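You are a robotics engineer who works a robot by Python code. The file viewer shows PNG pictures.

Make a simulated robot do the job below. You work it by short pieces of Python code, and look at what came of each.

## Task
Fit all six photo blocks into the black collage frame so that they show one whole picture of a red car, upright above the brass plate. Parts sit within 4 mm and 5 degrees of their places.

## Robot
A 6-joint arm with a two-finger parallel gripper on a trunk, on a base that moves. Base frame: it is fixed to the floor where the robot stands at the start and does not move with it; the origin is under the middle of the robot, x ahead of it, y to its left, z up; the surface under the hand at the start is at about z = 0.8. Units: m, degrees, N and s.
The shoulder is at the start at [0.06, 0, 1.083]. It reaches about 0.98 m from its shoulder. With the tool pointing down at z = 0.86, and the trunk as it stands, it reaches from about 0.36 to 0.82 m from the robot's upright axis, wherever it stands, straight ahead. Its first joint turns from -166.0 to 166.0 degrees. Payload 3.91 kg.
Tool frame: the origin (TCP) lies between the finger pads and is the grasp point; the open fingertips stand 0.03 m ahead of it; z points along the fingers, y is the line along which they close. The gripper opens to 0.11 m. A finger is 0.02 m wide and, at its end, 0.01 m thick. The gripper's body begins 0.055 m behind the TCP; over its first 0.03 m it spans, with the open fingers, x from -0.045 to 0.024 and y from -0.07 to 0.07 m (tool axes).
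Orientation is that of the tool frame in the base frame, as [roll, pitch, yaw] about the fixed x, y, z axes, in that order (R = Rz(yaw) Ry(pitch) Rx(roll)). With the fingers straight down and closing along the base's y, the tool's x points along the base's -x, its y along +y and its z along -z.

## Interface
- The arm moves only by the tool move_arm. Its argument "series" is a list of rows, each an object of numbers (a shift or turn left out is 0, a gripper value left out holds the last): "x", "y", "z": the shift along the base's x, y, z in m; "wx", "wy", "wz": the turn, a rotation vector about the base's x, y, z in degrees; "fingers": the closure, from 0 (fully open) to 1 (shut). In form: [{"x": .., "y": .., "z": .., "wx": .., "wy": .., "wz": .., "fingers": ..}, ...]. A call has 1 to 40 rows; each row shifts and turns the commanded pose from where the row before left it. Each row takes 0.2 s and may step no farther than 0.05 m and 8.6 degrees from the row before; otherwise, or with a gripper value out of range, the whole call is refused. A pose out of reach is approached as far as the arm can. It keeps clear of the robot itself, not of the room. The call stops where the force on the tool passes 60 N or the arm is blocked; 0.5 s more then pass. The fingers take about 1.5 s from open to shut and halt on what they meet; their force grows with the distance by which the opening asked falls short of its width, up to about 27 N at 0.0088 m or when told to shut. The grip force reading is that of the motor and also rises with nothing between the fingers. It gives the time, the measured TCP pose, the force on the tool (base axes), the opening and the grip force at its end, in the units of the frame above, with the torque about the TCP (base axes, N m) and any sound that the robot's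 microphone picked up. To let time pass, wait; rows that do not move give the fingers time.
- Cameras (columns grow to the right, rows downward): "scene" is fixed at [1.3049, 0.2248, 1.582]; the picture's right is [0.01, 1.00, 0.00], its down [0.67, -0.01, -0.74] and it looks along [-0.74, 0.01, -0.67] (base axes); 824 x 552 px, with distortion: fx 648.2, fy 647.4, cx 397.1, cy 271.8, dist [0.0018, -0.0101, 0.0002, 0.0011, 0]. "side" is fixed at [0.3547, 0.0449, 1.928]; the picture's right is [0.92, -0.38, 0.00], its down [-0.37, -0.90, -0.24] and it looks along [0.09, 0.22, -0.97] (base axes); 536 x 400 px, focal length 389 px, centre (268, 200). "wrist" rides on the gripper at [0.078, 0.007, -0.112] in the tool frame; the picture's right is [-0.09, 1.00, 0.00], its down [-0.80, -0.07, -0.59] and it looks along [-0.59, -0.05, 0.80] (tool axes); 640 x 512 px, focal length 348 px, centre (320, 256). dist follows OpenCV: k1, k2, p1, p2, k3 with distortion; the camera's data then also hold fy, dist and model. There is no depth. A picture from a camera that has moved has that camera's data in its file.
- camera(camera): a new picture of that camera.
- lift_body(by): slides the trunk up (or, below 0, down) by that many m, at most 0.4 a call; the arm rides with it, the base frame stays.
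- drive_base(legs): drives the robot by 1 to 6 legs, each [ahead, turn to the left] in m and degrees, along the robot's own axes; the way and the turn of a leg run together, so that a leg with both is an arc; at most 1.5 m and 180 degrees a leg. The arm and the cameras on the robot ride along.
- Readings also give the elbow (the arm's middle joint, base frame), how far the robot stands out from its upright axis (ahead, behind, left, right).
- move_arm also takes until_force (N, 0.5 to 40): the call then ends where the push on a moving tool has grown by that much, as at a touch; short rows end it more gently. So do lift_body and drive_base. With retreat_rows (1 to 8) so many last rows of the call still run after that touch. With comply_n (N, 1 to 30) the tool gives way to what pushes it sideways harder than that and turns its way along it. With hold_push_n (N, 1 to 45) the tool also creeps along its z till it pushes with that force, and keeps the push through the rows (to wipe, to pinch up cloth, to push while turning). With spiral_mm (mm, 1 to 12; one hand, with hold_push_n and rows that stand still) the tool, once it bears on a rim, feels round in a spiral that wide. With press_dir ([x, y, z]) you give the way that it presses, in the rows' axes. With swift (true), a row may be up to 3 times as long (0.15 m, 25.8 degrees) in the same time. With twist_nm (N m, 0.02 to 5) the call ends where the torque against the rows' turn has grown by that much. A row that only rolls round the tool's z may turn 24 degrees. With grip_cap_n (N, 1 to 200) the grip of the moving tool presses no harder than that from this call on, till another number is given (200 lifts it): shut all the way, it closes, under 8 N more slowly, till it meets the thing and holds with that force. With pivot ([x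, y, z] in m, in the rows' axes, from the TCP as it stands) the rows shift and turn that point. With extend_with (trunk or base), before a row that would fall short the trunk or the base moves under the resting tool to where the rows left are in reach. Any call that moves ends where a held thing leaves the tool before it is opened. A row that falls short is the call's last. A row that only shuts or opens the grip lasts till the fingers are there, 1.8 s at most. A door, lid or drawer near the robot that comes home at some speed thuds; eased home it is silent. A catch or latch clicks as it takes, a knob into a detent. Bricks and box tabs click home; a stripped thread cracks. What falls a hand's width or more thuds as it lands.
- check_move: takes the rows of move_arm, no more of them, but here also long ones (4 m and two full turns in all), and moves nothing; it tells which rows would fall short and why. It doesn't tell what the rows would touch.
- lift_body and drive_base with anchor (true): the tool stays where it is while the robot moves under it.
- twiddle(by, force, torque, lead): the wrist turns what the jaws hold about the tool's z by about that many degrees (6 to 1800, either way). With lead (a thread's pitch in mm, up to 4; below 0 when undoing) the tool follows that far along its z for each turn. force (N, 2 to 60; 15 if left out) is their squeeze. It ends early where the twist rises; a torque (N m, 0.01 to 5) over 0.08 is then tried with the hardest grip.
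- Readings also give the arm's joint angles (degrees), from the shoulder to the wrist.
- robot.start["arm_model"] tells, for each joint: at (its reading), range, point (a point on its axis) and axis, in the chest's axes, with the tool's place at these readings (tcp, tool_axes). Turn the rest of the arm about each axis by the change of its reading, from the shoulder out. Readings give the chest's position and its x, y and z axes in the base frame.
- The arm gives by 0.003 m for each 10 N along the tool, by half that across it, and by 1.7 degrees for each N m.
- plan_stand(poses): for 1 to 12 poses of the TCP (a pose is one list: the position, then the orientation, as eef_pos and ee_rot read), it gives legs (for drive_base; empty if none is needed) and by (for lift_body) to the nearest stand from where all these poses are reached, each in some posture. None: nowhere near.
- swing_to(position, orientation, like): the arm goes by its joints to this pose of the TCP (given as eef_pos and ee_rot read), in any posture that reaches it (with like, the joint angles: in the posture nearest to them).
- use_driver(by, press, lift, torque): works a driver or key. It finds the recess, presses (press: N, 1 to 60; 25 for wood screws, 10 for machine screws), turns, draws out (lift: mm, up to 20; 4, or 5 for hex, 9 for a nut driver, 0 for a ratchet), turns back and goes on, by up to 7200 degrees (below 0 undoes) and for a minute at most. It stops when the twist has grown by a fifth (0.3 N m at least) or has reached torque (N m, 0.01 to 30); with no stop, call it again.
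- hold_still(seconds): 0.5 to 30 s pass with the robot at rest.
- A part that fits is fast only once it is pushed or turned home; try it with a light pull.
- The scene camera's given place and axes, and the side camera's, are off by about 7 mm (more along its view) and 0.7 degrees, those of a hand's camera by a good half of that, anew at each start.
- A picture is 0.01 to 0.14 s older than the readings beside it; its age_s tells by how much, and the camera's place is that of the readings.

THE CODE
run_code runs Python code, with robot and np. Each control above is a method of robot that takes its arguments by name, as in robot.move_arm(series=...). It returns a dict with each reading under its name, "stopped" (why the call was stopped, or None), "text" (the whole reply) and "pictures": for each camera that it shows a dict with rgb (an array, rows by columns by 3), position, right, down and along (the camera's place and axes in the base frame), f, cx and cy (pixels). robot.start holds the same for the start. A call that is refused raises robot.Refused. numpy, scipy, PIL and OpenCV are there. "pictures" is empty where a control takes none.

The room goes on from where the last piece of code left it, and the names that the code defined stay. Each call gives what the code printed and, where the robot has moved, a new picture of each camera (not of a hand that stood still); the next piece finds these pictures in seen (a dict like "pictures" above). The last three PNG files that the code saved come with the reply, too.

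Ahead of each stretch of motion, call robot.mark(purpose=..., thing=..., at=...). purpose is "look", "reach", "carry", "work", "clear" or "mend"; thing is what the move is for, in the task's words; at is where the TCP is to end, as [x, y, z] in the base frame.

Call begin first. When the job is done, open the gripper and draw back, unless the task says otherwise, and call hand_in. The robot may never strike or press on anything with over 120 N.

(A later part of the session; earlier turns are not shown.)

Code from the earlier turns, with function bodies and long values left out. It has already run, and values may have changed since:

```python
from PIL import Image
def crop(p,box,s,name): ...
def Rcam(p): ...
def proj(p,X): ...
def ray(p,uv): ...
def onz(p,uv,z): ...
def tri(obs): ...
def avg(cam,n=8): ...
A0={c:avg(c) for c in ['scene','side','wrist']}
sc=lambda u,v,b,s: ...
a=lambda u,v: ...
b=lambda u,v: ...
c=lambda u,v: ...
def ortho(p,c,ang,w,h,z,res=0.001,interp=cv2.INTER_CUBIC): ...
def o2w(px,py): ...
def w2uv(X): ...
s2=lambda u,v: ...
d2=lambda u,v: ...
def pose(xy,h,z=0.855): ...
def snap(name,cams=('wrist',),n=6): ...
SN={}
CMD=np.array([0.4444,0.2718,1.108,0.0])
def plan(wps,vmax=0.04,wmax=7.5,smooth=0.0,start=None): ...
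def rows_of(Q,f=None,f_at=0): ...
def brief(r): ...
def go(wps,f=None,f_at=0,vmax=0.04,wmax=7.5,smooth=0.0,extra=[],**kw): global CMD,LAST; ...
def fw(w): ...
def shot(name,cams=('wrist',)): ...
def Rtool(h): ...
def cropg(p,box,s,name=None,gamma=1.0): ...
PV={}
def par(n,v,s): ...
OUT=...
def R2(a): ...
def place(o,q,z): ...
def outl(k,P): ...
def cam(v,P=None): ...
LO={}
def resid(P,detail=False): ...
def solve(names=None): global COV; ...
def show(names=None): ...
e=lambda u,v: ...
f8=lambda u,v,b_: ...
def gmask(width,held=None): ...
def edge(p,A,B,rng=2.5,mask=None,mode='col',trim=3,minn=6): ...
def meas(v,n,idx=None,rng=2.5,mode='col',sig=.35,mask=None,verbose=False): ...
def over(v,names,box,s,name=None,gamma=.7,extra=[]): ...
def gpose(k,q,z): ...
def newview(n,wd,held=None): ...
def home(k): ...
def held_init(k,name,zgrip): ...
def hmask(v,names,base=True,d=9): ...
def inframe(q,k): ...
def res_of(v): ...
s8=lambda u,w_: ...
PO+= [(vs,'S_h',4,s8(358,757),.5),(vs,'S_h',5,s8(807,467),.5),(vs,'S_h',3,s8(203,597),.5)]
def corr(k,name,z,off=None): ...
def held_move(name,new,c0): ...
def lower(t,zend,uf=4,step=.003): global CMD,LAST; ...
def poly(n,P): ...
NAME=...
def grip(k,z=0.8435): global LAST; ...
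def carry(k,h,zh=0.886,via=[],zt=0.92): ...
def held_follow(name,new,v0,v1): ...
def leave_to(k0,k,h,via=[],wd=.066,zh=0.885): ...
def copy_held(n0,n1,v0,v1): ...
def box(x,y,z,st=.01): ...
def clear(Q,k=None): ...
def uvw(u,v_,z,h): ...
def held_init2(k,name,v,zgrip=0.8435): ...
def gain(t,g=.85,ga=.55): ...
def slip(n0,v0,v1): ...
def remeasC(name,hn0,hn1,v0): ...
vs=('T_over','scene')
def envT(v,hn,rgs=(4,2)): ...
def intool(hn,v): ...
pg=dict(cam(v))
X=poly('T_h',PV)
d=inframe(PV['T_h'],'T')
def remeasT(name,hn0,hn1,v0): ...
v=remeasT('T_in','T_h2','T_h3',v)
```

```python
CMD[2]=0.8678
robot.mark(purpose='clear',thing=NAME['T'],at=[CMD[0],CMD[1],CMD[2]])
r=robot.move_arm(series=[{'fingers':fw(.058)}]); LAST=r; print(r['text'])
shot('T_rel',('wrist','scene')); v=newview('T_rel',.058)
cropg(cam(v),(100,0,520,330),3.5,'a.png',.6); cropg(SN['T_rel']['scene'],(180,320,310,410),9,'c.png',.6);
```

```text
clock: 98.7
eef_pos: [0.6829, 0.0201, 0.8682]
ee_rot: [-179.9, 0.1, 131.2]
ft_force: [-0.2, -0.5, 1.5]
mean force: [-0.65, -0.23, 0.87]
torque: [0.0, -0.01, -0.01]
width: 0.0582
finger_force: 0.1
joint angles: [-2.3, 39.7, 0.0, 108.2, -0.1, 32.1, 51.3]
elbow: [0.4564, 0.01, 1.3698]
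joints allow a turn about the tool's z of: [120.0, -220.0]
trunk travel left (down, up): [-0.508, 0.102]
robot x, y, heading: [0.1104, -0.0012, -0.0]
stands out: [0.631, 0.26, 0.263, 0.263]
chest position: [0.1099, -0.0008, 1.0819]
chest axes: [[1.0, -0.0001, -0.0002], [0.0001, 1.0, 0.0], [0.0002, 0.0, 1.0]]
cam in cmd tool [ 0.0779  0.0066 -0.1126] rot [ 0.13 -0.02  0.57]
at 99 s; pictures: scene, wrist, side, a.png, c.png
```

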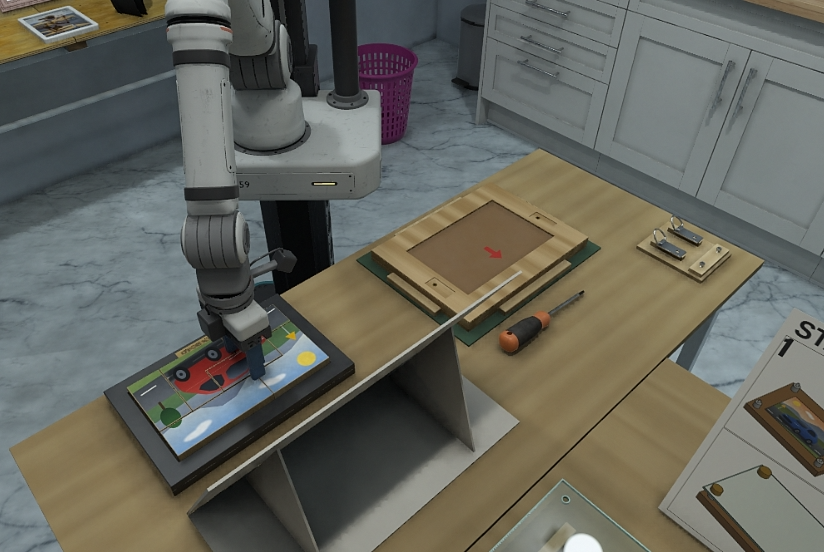

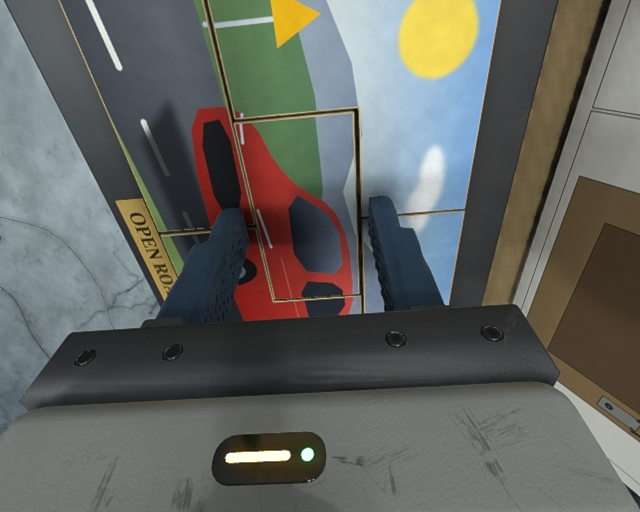

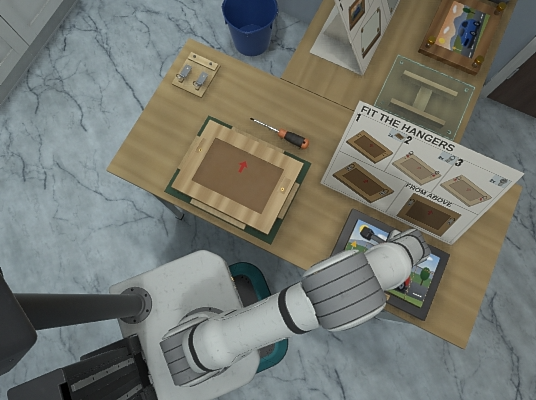

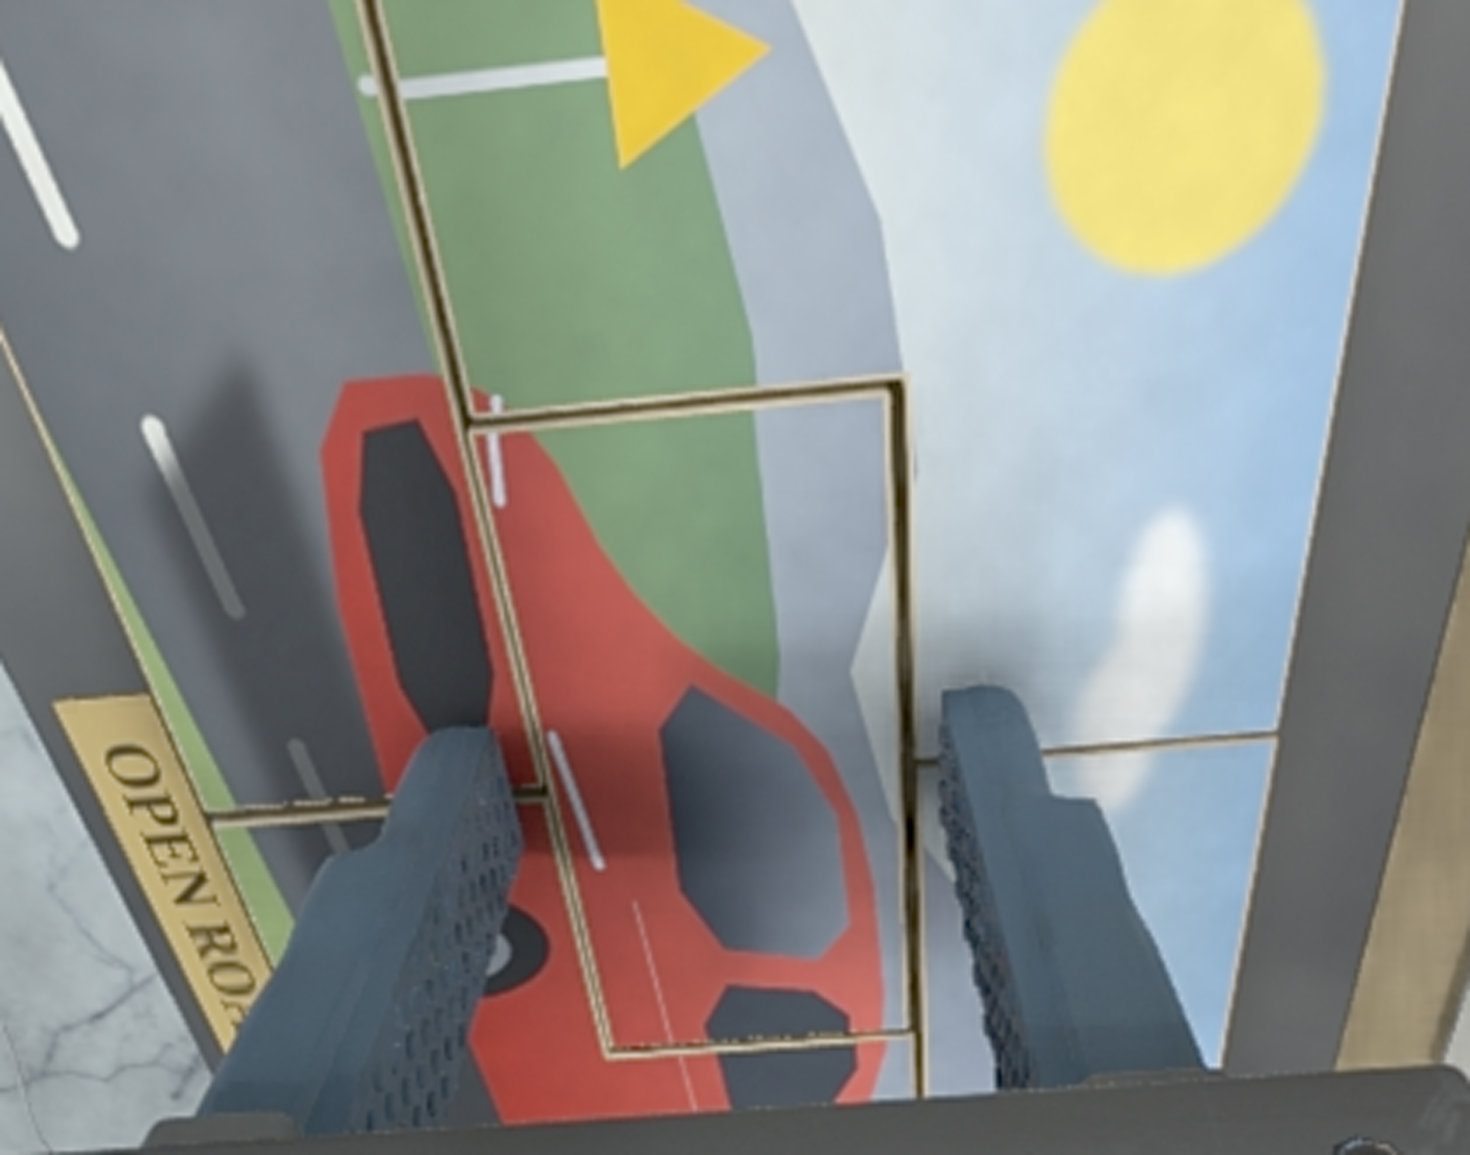

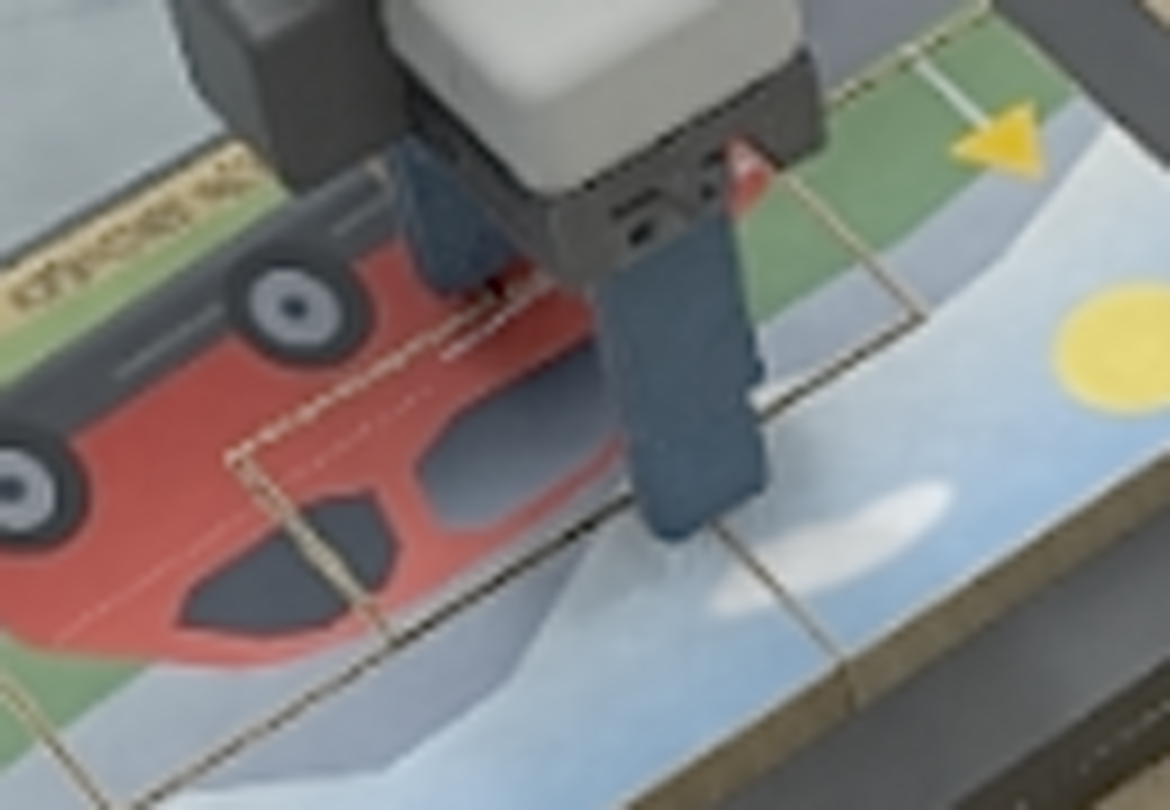

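```python
c0=CMD.copy(); end=[0.61,-0.04,1.05,c0[3]]
robot.mark(purpose='clear',thing='black collage frame',at=end[:3])
go([[c0[0],c0[1],0.92,c0[3]],end],f=0.0,f_at=2,smooth=.6)
shot('end',('wrist','scene','side')); v=newview('end',.11); vs=('end','scene')
# fresh fit of frame and blocks from the final pictures only
LO_old=dict(LO); PO_old=list(PO); LO.clear(); PO.clear(); F0=PV['F'].copy(); par('T_p',home('T'),[.005,.005,2]); PV['T_p']=PV['T_h3'][:3].copy()
meas(vs,'Fout',[1,3],mode='up'); meas(vs,'Fout',[2],mode='dn'); meas(vs,'Fbase',[2],mode='up'); meas(v,'Fout',[0,1,2,3],mode='up',rng=2.5)
solve(['F','v_end']); print('frame shift mm/deg',((PV['F']-F0)*[1000,1000,1]).round(2))
for k in OUT: meas(v,k+'_p',sig=.6,rng=1.2,mode='dn'); meas(vs,k+'_p',sig=.5,rng=1.2,mode='dn')
solve([k+'_p' for k in OUT]+['v_end'])
for k in OUT: print(k,inframe(PV[k+'_p'],k).round(2))
F=PV['F']
Image.fromarray(ortho(cam(vs),F[:2],F[2],.34,.24,PV['zpl'][0],.0003)).save('a.png')
dd=np.abs(SN['end']['scene']['fl']-A0['scene']['fl']).mean(2); Image.fromarray(np.clip(dd*5,0,255).astype(np.uint8)).save('b.png')
cropg(cam(vs),(95,285,365,500),5,'c.png',.7);
```

```text
cmd [  0.61    -0.04     1.05   -48.5107] 8 rows
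{'stopped': None, 'clock': 100.7, 'eef_pos': [0.6097, -0.0415, 1.0509], 'ee_rot': [179.9, 0.3, 131.0], 'ft_force': [-0.9, -0.1, 0.3], 'torque': [0.0, -0.03, -0.01], 'width': 0.1096, 'finger_force': 0.1, 'joint angles': [5.3, 13.7, 0.0, 115.9, -0.1, 50.1, 43.7], 'trunk travel left (down, up)': [-0.508, 0.102]} []
cam in cmd tool [ 0.0785  0.0059 -0.1125] rot [-0.09 -0.19  0.49]
cost 23.9 n 30
frame shift mm/deg [ 0.1  -0.8  -0.02]
cost 51.2 n 130
S [-0.48  1.05  0.12]
C [-0.73  0.7  -0.08]
K [-0.55  1.28  0.14]
R [-0.61  0.42  0.14]
B [-0.86  1.24  0.71]
T [-0.26 -0.02 -0.22]
at 101 s; pictures: scene, wrist, side, a.png, b.png, c.png
```

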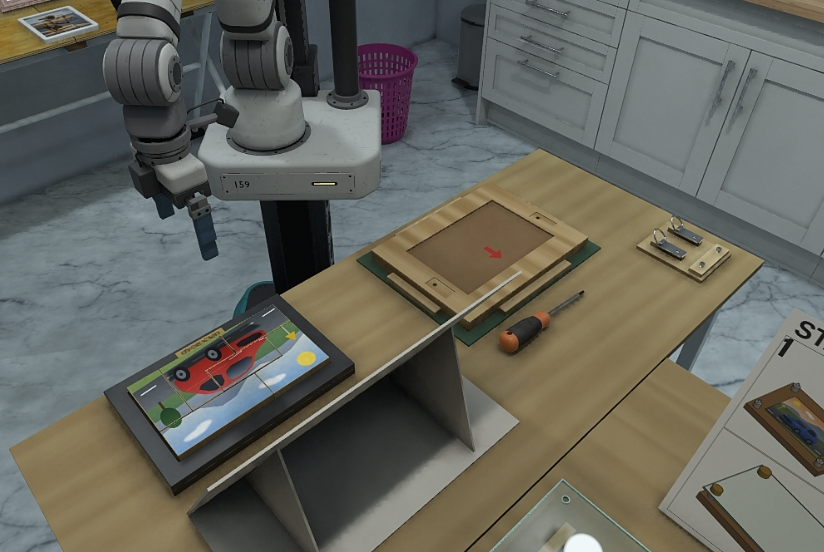

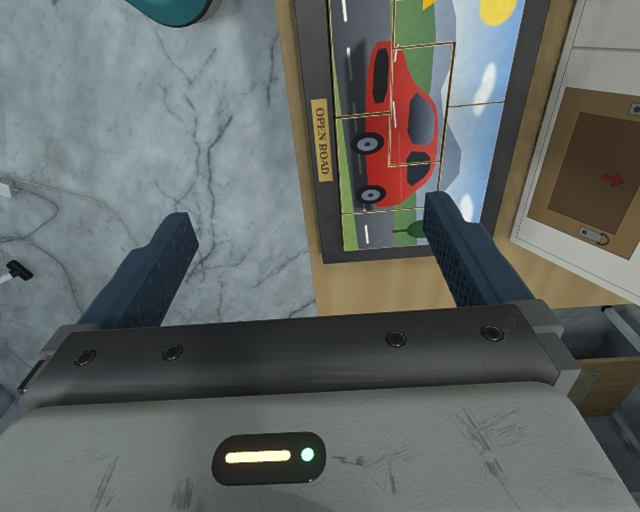

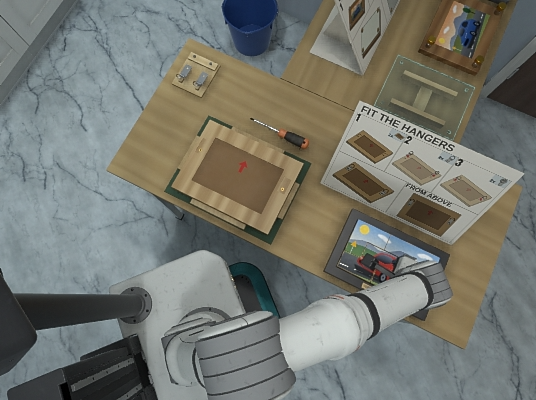

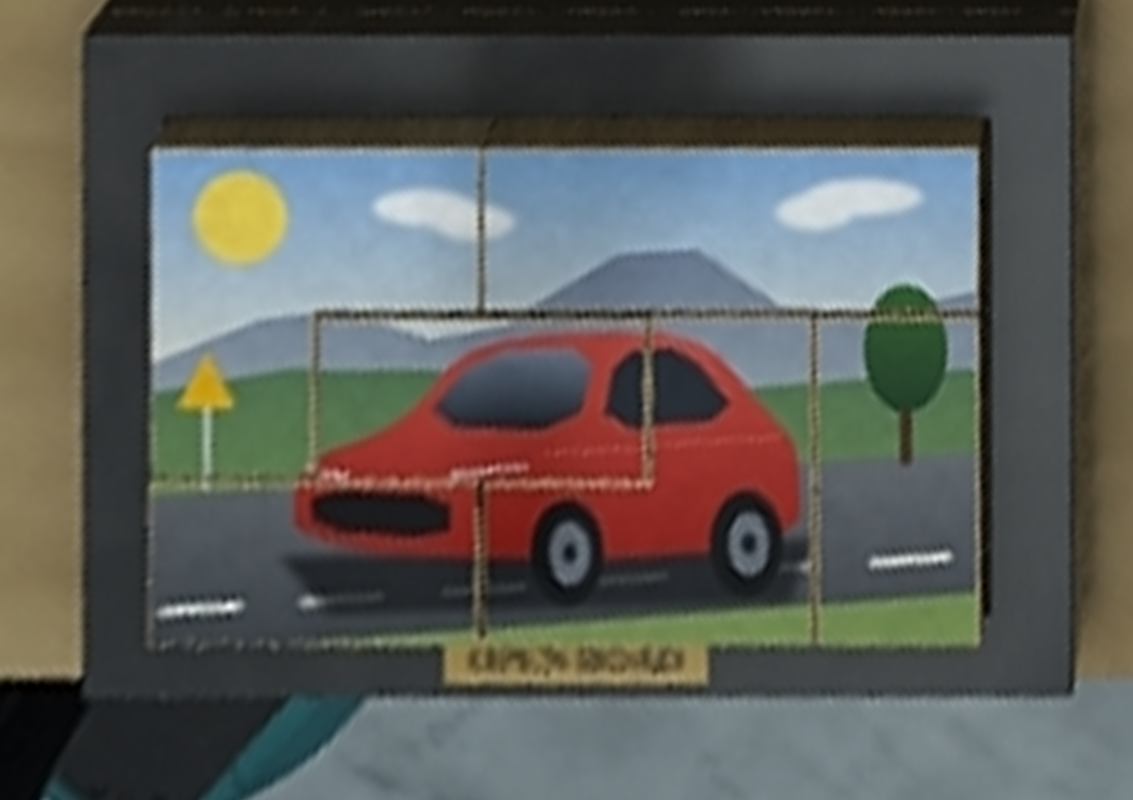

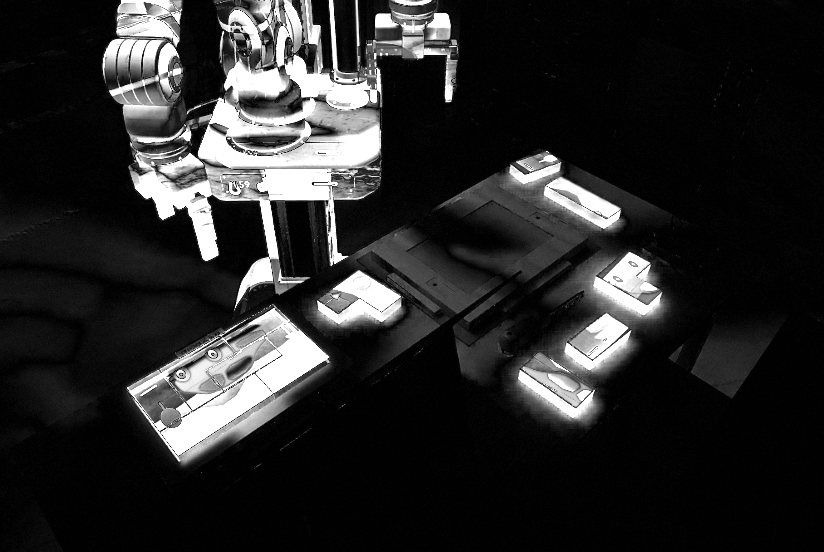

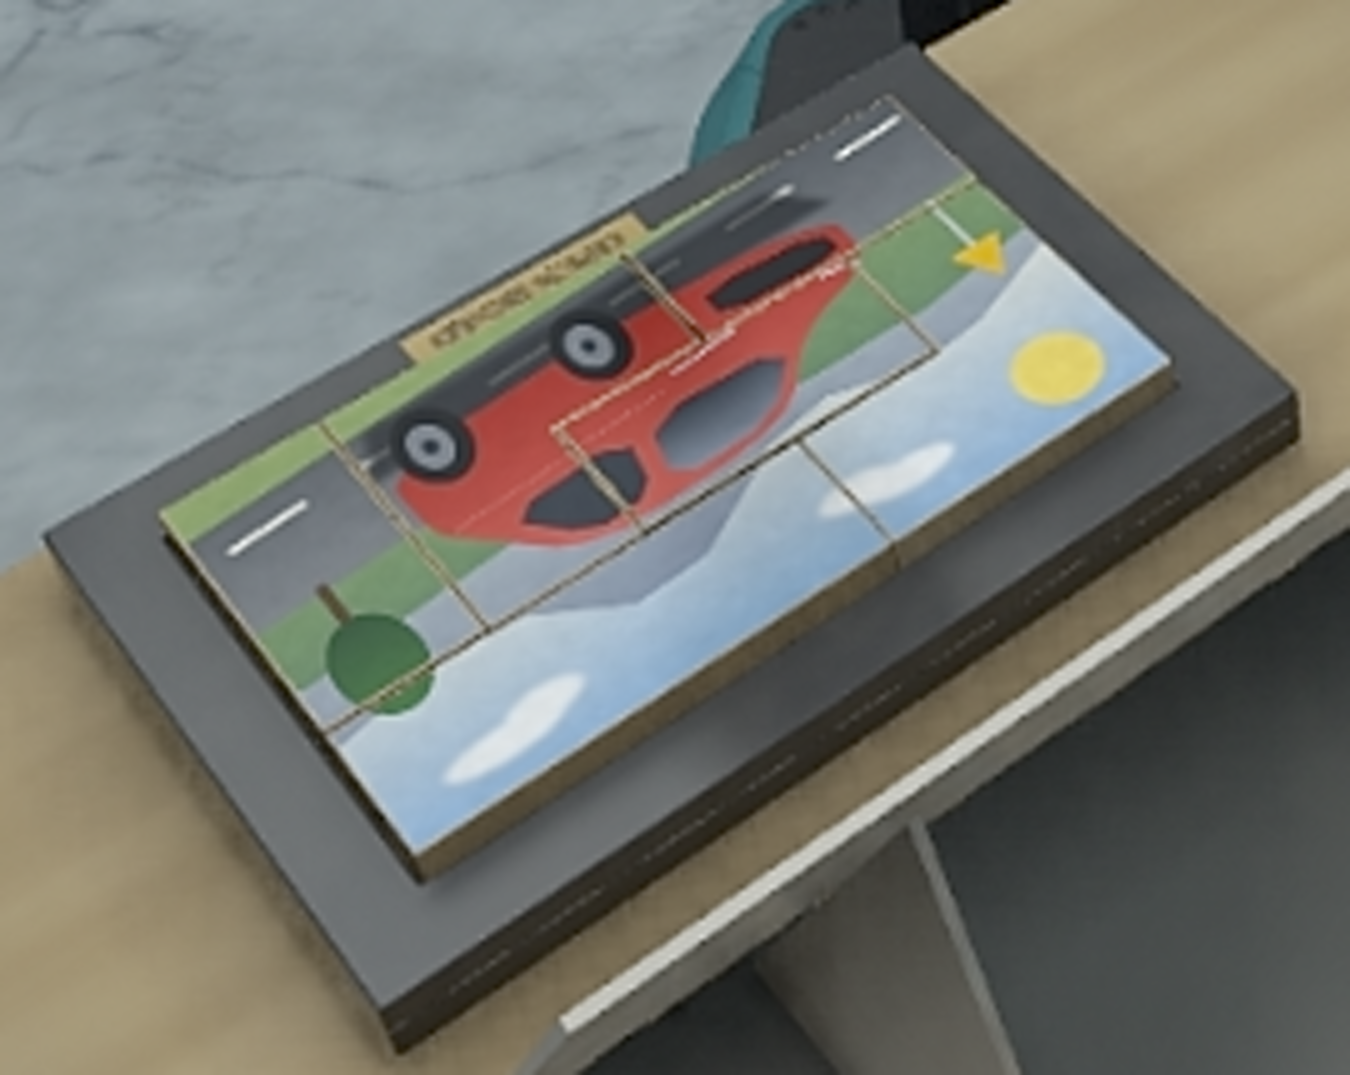

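Request:
hand_in()

```text
Handed in.
```

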